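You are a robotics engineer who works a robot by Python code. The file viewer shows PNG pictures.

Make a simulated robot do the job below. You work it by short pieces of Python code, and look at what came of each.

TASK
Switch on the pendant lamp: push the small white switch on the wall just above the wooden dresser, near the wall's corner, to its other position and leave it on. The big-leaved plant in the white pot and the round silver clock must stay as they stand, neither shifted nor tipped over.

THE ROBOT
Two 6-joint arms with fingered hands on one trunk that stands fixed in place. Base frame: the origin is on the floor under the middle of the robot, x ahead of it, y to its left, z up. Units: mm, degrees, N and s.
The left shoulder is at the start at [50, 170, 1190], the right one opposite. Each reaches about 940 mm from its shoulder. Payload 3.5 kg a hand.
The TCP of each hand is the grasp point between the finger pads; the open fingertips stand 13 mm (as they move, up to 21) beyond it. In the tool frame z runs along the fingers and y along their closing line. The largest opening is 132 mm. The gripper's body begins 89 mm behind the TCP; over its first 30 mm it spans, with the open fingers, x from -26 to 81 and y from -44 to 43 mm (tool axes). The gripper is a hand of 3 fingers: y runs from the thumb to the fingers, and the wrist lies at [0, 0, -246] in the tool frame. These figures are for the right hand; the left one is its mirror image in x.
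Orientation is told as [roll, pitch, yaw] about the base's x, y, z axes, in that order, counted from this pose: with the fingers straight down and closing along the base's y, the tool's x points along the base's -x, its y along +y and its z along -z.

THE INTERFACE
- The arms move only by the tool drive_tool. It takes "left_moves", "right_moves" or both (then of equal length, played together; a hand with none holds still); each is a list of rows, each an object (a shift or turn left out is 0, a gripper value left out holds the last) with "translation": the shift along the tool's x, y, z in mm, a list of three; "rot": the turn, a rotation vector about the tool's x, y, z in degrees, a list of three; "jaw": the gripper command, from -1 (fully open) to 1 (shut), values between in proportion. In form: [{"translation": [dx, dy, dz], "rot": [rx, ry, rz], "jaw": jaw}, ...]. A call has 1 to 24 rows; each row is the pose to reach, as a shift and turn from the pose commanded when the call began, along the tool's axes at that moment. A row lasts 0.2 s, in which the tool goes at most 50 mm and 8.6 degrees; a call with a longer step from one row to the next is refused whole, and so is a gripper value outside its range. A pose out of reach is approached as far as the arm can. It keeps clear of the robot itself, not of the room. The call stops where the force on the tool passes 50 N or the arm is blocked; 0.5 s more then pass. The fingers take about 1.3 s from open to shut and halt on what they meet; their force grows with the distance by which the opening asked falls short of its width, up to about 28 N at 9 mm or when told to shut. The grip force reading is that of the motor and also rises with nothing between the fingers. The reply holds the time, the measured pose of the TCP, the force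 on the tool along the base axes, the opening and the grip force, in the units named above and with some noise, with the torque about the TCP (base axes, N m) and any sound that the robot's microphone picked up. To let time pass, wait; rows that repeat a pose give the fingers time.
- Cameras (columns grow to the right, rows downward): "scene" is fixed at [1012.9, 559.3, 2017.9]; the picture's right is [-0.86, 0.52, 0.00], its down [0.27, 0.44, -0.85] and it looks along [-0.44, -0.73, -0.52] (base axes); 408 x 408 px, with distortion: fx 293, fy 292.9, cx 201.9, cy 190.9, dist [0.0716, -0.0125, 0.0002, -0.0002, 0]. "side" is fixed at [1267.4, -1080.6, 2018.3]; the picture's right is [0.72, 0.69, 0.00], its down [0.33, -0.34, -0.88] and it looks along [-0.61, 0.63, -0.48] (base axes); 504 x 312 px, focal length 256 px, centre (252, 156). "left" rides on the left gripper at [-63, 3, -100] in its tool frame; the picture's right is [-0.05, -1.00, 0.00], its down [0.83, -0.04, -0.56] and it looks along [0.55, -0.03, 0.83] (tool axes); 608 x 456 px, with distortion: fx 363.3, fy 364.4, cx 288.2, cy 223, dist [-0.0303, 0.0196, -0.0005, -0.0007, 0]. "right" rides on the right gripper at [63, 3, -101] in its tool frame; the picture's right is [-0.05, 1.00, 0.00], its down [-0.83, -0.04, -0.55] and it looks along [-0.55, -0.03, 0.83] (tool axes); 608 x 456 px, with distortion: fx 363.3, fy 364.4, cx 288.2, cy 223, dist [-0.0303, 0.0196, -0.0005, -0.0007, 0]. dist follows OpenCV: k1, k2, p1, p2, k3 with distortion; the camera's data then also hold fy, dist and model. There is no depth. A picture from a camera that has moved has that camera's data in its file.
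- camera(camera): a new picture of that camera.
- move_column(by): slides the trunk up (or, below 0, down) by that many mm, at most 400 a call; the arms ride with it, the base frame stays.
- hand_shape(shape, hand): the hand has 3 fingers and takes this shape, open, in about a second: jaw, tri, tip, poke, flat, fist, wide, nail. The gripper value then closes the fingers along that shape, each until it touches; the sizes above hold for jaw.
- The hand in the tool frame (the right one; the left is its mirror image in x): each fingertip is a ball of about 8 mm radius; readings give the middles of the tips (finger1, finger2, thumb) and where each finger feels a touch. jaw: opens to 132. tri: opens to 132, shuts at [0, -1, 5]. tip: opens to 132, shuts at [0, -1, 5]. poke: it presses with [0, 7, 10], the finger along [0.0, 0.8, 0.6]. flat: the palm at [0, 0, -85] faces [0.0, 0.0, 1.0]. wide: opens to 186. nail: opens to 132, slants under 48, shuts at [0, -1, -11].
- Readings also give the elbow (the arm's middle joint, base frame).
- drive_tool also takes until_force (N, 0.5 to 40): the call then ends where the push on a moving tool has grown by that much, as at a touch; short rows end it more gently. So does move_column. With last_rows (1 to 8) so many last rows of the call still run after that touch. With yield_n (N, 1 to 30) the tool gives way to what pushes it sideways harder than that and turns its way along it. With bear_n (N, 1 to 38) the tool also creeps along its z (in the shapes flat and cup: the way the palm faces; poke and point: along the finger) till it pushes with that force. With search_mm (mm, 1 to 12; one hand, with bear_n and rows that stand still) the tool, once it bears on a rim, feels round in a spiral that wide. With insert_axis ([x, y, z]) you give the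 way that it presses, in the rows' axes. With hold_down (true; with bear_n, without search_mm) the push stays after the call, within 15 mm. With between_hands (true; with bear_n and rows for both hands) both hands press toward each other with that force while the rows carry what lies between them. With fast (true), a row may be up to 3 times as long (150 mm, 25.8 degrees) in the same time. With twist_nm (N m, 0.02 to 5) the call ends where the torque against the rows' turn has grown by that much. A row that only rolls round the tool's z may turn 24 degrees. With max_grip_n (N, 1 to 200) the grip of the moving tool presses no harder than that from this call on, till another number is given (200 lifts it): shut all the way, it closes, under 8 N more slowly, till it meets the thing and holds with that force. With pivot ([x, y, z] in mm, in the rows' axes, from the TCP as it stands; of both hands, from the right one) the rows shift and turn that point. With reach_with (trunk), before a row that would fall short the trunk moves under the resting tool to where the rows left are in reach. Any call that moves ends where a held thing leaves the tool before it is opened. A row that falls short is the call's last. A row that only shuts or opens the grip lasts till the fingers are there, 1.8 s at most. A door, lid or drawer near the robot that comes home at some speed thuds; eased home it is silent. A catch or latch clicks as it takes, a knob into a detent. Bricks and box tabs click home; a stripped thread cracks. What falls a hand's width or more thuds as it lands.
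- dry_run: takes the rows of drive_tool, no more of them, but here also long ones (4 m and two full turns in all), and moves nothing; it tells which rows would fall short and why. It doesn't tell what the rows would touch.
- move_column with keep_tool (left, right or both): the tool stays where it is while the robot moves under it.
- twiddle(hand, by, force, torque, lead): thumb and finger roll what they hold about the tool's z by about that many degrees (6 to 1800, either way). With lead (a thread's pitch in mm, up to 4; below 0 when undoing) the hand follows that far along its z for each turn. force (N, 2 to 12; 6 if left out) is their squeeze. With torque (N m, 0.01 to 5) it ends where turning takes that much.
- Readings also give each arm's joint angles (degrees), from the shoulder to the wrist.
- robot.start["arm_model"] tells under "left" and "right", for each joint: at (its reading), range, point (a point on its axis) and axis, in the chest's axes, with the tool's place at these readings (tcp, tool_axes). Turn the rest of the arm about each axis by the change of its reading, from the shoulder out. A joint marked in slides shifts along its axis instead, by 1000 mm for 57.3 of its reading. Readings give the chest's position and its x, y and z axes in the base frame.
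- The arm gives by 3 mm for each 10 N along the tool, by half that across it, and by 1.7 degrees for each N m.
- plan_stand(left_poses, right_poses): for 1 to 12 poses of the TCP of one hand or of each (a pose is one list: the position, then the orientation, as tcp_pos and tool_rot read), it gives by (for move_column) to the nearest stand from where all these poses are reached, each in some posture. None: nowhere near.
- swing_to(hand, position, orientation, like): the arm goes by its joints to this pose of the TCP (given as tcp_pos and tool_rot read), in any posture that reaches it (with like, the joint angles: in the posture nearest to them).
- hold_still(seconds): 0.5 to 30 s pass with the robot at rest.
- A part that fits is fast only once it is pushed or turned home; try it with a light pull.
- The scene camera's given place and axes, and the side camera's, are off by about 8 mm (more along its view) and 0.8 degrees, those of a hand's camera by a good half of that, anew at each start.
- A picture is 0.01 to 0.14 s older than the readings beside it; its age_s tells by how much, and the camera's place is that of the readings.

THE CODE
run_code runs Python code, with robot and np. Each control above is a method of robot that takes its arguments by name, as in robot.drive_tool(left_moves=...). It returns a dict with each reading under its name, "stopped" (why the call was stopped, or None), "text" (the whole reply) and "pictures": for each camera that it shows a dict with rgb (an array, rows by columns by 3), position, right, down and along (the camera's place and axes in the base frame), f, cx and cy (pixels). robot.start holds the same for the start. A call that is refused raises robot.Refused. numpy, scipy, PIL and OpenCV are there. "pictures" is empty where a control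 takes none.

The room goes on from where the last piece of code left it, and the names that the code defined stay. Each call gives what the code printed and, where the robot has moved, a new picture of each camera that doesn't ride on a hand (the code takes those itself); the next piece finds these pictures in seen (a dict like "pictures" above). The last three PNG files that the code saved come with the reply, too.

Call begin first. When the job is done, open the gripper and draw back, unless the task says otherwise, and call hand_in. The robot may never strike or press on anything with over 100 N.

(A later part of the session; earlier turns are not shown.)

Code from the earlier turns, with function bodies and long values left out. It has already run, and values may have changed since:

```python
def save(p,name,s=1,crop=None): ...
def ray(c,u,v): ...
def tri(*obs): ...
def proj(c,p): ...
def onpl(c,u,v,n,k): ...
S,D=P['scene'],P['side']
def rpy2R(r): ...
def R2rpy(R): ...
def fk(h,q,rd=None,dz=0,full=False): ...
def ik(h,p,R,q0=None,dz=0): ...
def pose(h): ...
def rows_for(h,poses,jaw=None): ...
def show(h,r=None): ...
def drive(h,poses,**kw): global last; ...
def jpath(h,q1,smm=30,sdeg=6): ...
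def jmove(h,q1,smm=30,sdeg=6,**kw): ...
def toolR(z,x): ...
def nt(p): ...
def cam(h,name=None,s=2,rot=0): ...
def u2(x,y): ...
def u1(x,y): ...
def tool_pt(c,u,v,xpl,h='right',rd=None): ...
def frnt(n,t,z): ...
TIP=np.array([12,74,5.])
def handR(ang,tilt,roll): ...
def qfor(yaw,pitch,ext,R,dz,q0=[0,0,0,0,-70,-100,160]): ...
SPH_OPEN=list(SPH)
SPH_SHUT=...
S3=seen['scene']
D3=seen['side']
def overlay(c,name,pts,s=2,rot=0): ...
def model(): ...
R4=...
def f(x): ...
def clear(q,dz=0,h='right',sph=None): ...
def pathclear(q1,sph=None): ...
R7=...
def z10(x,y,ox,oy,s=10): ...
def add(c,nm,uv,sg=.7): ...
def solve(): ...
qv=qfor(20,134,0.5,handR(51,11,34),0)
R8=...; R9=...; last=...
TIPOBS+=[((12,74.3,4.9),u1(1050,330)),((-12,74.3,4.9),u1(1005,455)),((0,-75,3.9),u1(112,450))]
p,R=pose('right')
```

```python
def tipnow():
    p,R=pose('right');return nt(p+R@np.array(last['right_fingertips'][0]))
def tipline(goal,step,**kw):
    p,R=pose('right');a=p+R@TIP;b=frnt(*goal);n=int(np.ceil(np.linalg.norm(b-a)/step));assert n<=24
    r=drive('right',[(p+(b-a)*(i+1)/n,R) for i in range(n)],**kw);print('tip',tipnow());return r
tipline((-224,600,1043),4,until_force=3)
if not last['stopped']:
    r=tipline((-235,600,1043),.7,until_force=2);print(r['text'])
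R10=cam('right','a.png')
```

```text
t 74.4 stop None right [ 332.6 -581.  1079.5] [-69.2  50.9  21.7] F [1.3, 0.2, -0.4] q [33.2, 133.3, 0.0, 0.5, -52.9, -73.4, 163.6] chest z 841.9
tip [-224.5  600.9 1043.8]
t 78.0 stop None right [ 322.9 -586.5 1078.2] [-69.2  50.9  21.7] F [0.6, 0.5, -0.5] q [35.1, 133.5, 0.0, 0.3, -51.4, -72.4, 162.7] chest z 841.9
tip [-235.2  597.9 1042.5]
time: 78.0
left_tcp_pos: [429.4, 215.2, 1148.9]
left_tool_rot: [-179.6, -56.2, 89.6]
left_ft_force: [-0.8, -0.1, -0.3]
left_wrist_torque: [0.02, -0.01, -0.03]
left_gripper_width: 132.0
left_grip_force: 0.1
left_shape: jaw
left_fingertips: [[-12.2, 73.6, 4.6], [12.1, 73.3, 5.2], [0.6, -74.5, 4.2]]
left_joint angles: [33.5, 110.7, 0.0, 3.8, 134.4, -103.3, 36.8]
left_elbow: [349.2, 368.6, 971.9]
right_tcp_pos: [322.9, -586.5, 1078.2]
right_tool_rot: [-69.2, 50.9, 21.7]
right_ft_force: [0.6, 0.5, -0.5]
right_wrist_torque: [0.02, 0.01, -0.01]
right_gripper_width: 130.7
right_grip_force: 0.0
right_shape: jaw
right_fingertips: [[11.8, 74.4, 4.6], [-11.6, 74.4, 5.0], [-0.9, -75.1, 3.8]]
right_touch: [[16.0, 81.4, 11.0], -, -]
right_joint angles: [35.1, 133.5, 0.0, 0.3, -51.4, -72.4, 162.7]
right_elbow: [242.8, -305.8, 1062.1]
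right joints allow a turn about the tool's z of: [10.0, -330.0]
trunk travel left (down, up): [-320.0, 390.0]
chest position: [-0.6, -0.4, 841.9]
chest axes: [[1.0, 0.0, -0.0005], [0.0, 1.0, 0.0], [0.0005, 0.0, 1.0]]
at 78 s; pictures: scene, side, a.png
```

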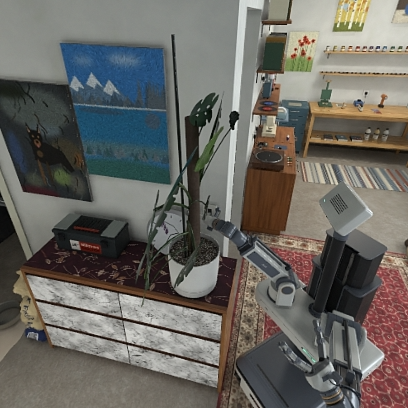

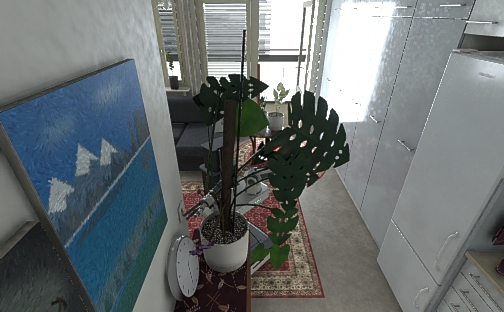

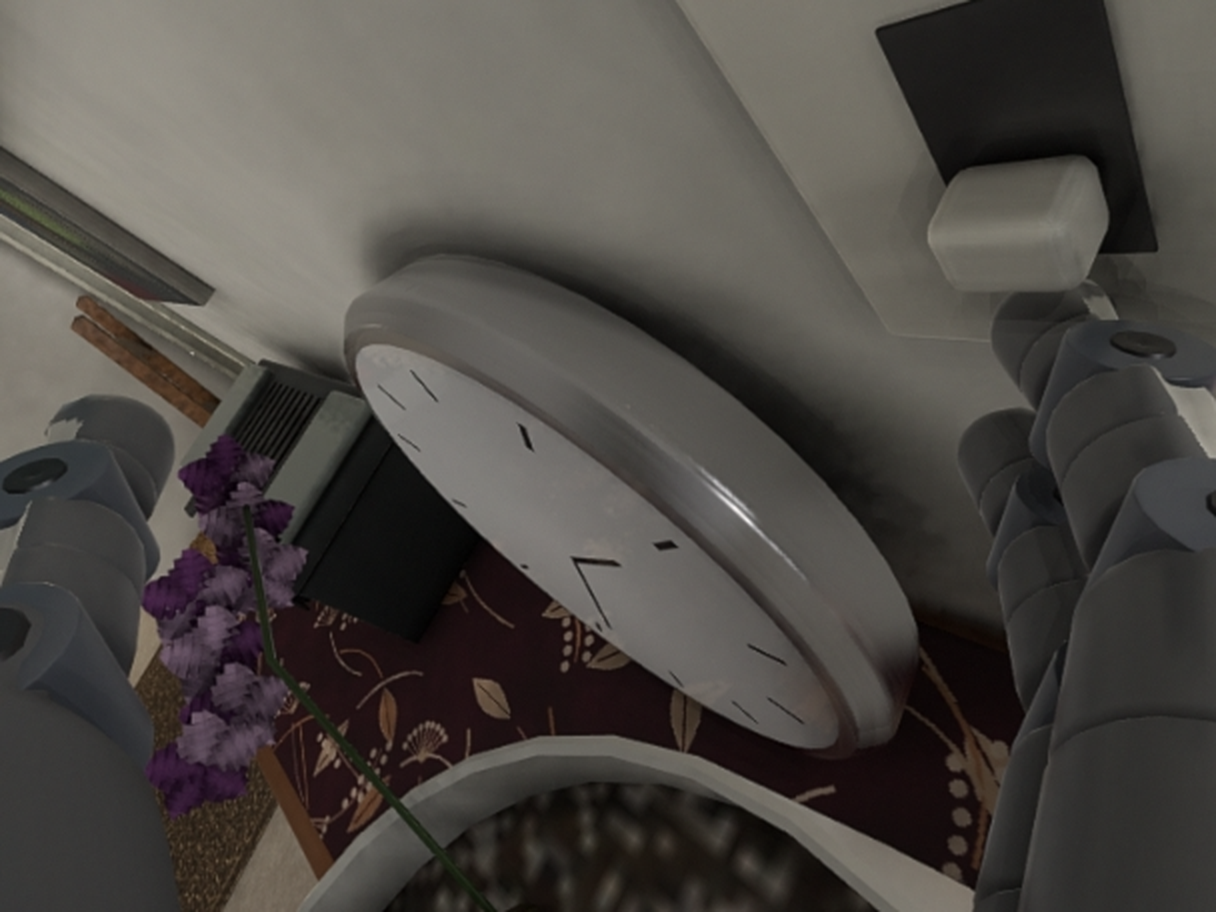

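```python
def rel(d,n,**kw):
    p,R=pose('right');d=frnt(*d)
    r=drive('right',[(p+d*(i+1)/n,R) for i in range(n)],**kw);print('tip',tipnow(),'touch',r.get('right_touch'),[l for l in r['text'].split('\n') if 'sound' in l.lower() or 'heard' in l.lower() or 'click' in l.lower()]);return r
rel((2,1.5,0),2)
r=rel((0,0,21),16,until_force=8)
print(r['text'])
R11=cam('right','a.png')
```

```text
t 78.6 stop None right [ 326.  -585.8 1078.5] [-69.4  51.1  21.4] F [0.1, 0.2, -0.1] q [34.8, 133.3, 0.0, 0.4, -51.7, -72.5, 162.9] chest z 841.9
tip [-232.6  599.5 1042.9] touch None []
t 82.3 stop None right [ 325.9 -588.7 1099.3] [-69.2  50.6  21.4] F [2.2, -0.8, -3.4] q [34.9, 135.2, 0.0, 1.2, -51.1, -73.5, 161.7] chest z 840.7
tip [-234.6  600.8 1063.7] touch [[17.1, 71.5, -3.5], None, None] ['heard: click']
time: 82.3
left_tcp_pos: [430.6, 216.7, 1149.9]
left_tool_rot: [-179.6, -56.3, 89.6]
left_ft_force: [-0.6, 0.2, -0.9]
left_wrist_torque: [-0.01, -0.02, 0.02]
left_gripper_width: 132.0
left_grip_force: 0.0
left_shape: jaw
left_fingertips: [[-12.2, 73.6, 4.6], [12.1, 73.3, 5.2], [0.6, -74.5, 4.2]]
left_joint angles: [33.5, 110.7, 0.0, 3.8, 134.4, -103.3, 36.8]
left_elbow: [349.2, 368.6, 971.9]
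right_tcp_pos: [325.9, -588.7, 1099.3]
right_tool_rot: [-69.2, 50.6, 21.4]
right_ft_force: [2.2, -0.8, -3.4]
right_wrist_torque: [-0.05, -0.22, 0.02]
right_gripper_width: 130.6
right_grip_force: 0.1
right_shape: jaw
right_fingertips: [[12.5, 74.7, 4.3], [-11.6, 74.4, 5.0], [-0.9, -75.1, 3.8]]
right_touch: [[17.1, 71.5, -3.5], -, -]
right_joint angles: [34.9, 135.2, 0.0, 1.2, -51.1, -73.5, 161.7]
right_elbow: [246.8, -309.4, 1076.8]
right joints allow a turn about the tool's z of: [10.0, -330.0]
trunk travel left (down, up): [-320.0, 390.0]
chest position: [0.7, 0.4, 840.7]
chest axes: [[1.0, 0.0, -0.0007], [0.0, 1.0, 0.0002], [0.0007, -0.0002, 1.0]]
heard: click
at 82 s; pictures: scene, side, a.png
```

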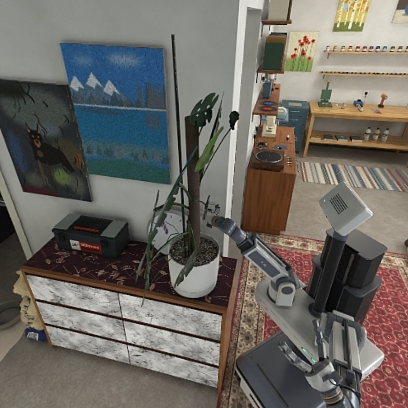

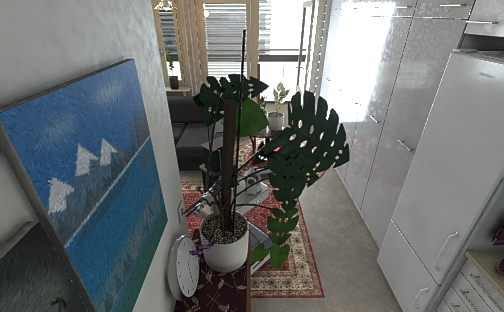

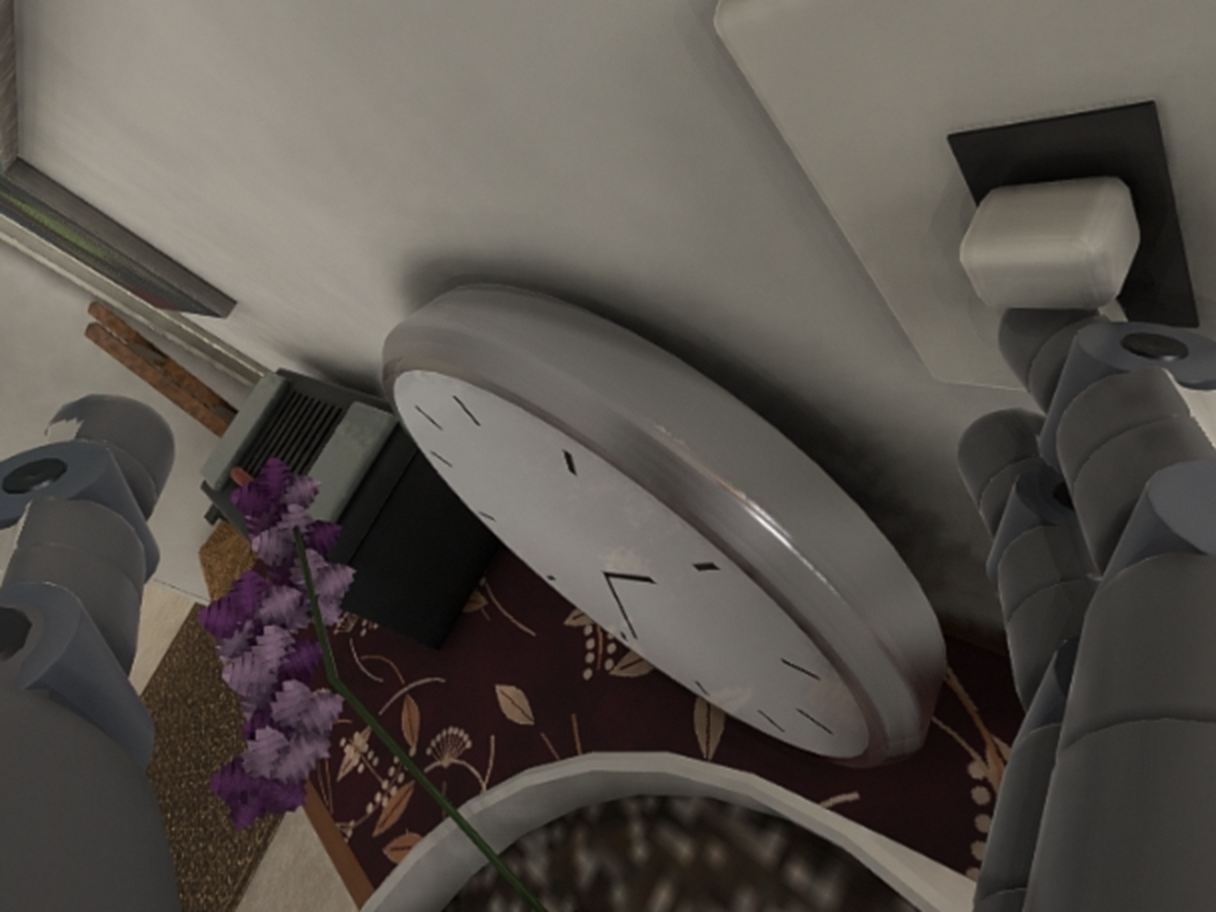

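```python
rel((1.5,0,-7),4)
tipline((-210,590,1052),4,until_force=4)
print(last['text'].split('\n')[-2:])
qv=qfor(20,134,0.5,handR(51,11,34),0);print(pathclear(qv))
jmove('right',qv,smm=12,until_force=4)
R12=cam('right','a.png')
d=robot.camera(camera='side')['pictures']['side']
save(np.hstack([D3['rgb'][:110,130:270],d['rgb'][:110,130:270]]),'b.png',5)
```

```text
t 83.8 stop None right [ 326.9 -585.4 1092.3] [-69.2  51.   21.5] F [0.8, 0.3, -0.3] q [34.5, 134.6, 0.0, 0.9, -51.6, -73.4, 162.0] chest z 840.8
tip [-231.7  600.3 1056.8] touch None []
t 85.7 stop None right [ 336.4 -562.2 1086. ] [-69.2  51.   21.5] F [1.0, 0.0, -0.3] q [30.1, 134.6, 0.0, 0.5, -55.2, -75.9, 164.0] chest z 840.8
tip [-208.6  590.6 1050.5]
['chest position: [0.5, 0.6, 840.8]', 'chest axes: [[1.0, 0.0, -0.0005], [0.0, 1.0, 0.0], [0.0005, 0.0, 1.0]]']
{'pot': 46, 'pole': 35, 'wall': 27, 'clock': 56}
t 88.4 stop None right [ 312.6 -516.1 1089.7] [-70.7  54.2   9.9] F [-0.1, 0.4, 0.4] q [20.2, 134.2, 0.0, 0.3, -72.2, -87.8, 168.3] chest z 840.8
at 88 s; pictures: scene, side, a.png, b.png
```

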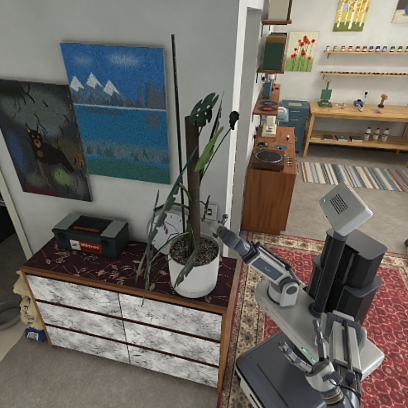

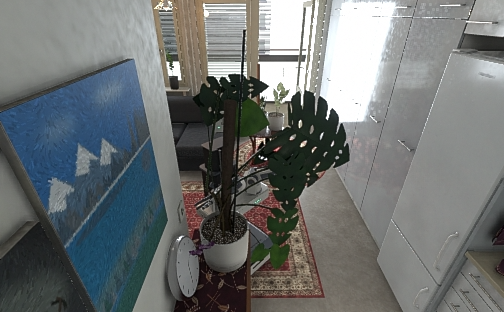

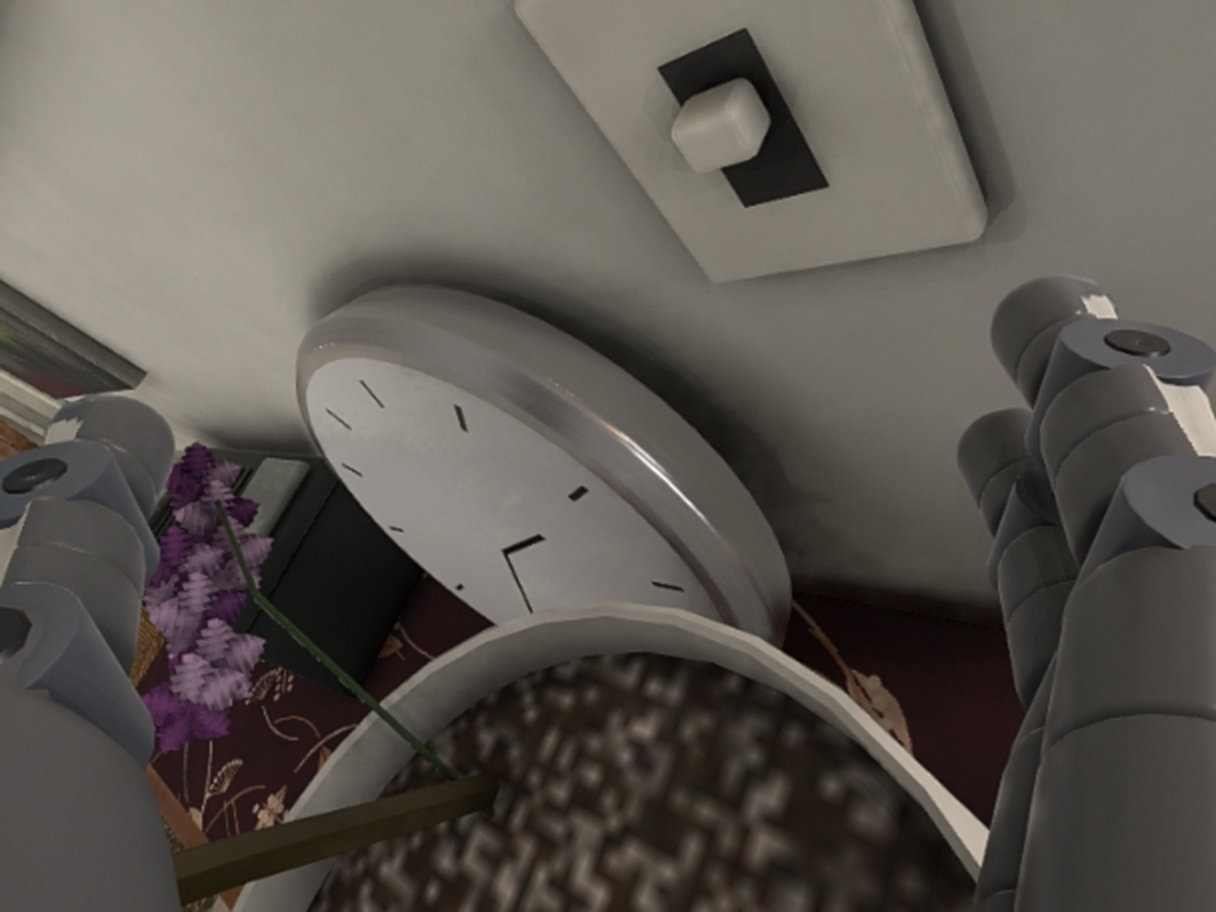

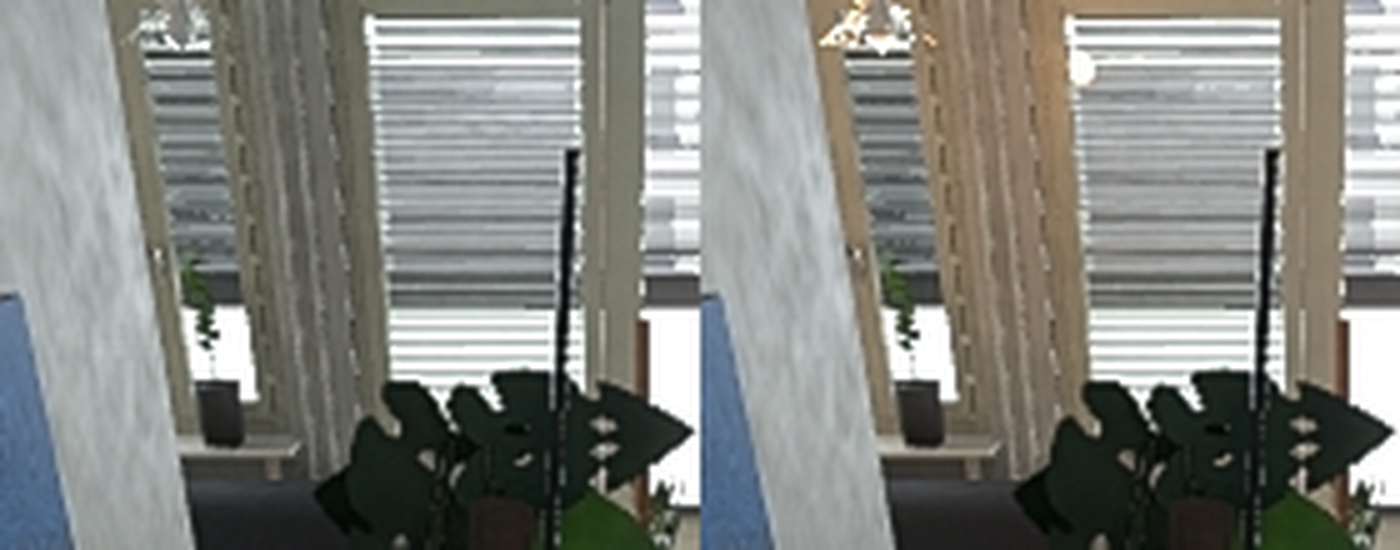

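```python
jmove('left',[42,110.5,0,4,134.5,-103,36.5])
last=robot.drive_tool(right_moves=[{'jaw':0.8}]*3);SPH=SPH_SHUT
for yaw,ang,roll in[(6,59,30),(-10,55,28),(-25,42,25),(-40,27,20)]:
    qv=qfor(yaw,134.5,0.5,handR(ang,9,roll),0);c=pathclear(qv);print(qv,c)
    assert min(c.values())>30
    jmove('right',qv,smm=18,until_force=5)
    if last['stopped']:break
if not last['stopped']:
    print(clear(qv,sph=SPH_OPEN))
    last=robot.drive_tool(right_moves=[{'jaw':-1}]*3)
last=robot.hold_still(seconds=3);print(last['text'])
s=robot.camera(camera='scene')['pictures']['scene'];d=robot.camera(camera='side')['pictures']['side']
def cmp(a,b,box,name,k):
    x0,y0,x1,y1=box;A=a['rgb'][y0:y1,x0:x1];B=b['rgb'][y0:y1,x0:x1]
    save(np.hstack([A,B,np.clip(np.abs(A.astype(int)-B)*4,0,255)]),name,k)
cmp(S3,s,(130,80,250,310),'a.png',4);cmp(D,d,(150,0,300,312),'b.png',3)
```

```text
t 89.2 stop None left [ 420.8  275.3 1146.3] [-179.2  -55.9   98.2] F [0.1, 0.2, -0.2] q [42.1, 110.1, 0.0, 3.8, 134.5, -103.3, 36.5] chest z 840.8
[   6.   134.5    0.     0.5  -89.1 -102.   166.2] {'pot': 56, 'pole': 42, 'wall': 75, 'clock': 71}
t 95.9 stop None right [ 294.  -437.3 1100.1] [-72.4  58.8   1.3] F [-0.4, 0.1, 0.4] q [5.9, 134.5, 0.0, 0.3, -89.1, -102.0, 166.2] chest z 840.8
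[ -10.   134.5    0.     0.5  -97.7 -110.5  163.7] {'pot': 67, 'pole': 61, 'wall': 120, 'clock': 145}
t 99.7 stop None right [ 308.  -356.4 1099.7] [-71.4  61.    6.1] F [0.0, 0.8, -0.1] q [-10.1, 134.3, 0.0, 0.3, -97.9, -110.8, 163.6] chest z 840.8
[ -25.   134.5    0.     0.5  -99.2 -112.   160.4] {'pot': 82, 'pole': 96, 'wall': 191, 'clock': 218}
t 103.2 stop None right [ 338.1 -282.1 1099.5] [-69.8  63.2  21.4] F [0.5, 0.1, -0.1] q [-25.4, 134.4, 0.0, 0.3, -99.3, -112.1, 160.9] chest z 839.9
[ -40.   134.5    0.     0.5  -99.1 -112.   155.5] {'pot': 97, 'pole': 134, 'wall': 266, 'clock': 288}
t 106.9 stop None right [ 358.4 -206.  1098.5] [-64.   68.2  42.3] F [0.4, -0.1, 0.0] q [-40.0, 134.4, 0.0, 0.4, -98.9, -112.3, 155.5] chest z 839.9
{'pot': 140, 'pole': 205, 'wall': 308, 'clock': 349}
time: 111.7
left_tcp_pos: [420.9, 275.4, 1146.3]
left_tool_rot: [-179.4, -55.7, 98.2]
left_ft_force: [0.3, -0.5, 0.7]
left_mean force: [-0.03, 0.04, -0.1]
left_wrist_torque: [0.01, -0.02, -0.02]
left_gripper_width: 132.0
left_grip_force: 0.0
left_shape: jaw
left_fingertips: [[-12.2, 73.6, 4.6], [12.1, 73.3, 5.2], [0.6, -74.5, 4.2]]
left_joint angles: [42.0, 110.1, 0.0, 3.8, 134.6, -103.3, 36.4]
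left_elbow: [320.6, 414.6, 969.5]
right_tcp_pos: [358.9, -205.5, 1098.7]
right_tool_rot: [-64.0, 68.2, 42.3]
right_ft_force: [-0.2, 0.2, 0.2]
right_mean force: [-0.12, -0.04, 0.04]
right_wrist_torque: [-0.05, -0.02, -0.01]
right_gripper_width: 131.8
right_grip_force: 0.0
right_shape: jaw
right_fingertips: [[12.7, 74.6, 4.3], [-11.4, 73.9, 4.9], [0.6, -75.0, 4.2]]
right_joint angles: [-40.0, 134.3, 0.0, 0.4, -98.9, -112.3, 155.5]
right_elbow: [228.4, -17.3, 1065.8]
trunk travel left (down, up): [-320.0, 390.0]
chest position: [0.6, 0.3, 839.9]
chest axes: [[1.0, 0.0, -0.0005], [0.0, 1.0, -0.0005], [0.0005, 0.0005, 1.0]]
at 112 s; pictures: scene, side, a.png, b.png
```

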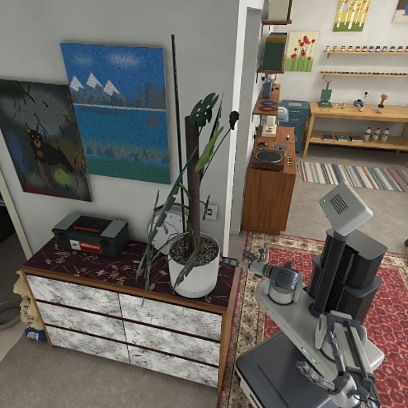

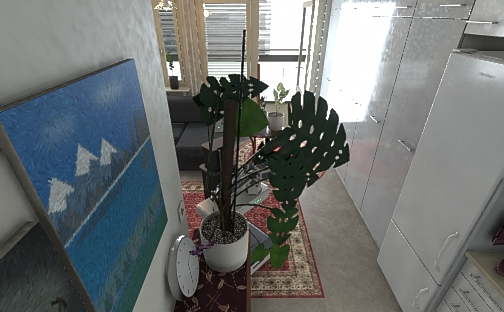

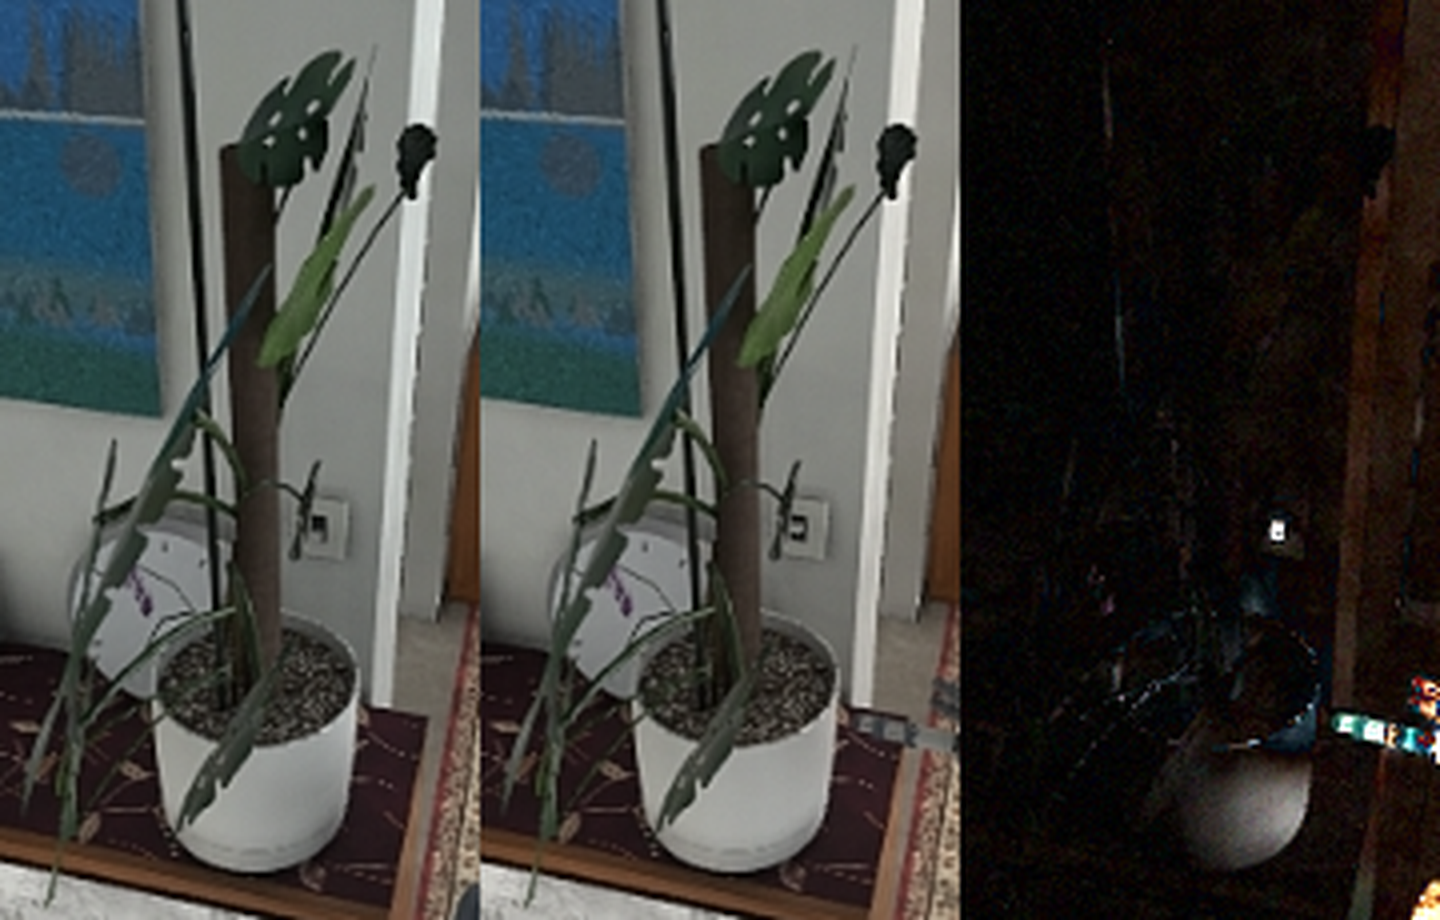

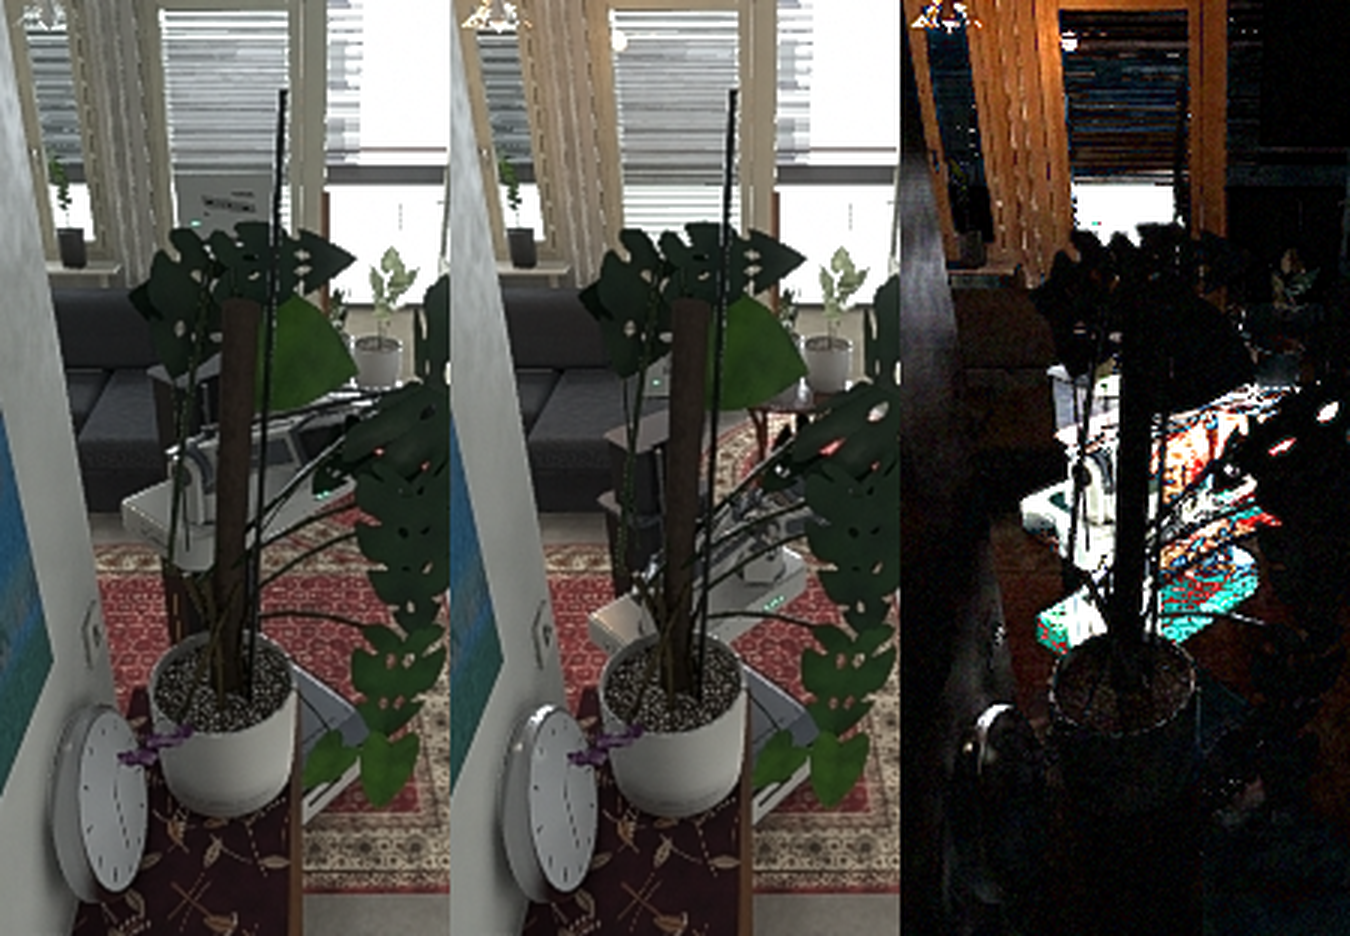

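Request:
hand_in()

```text
Handed in.
```

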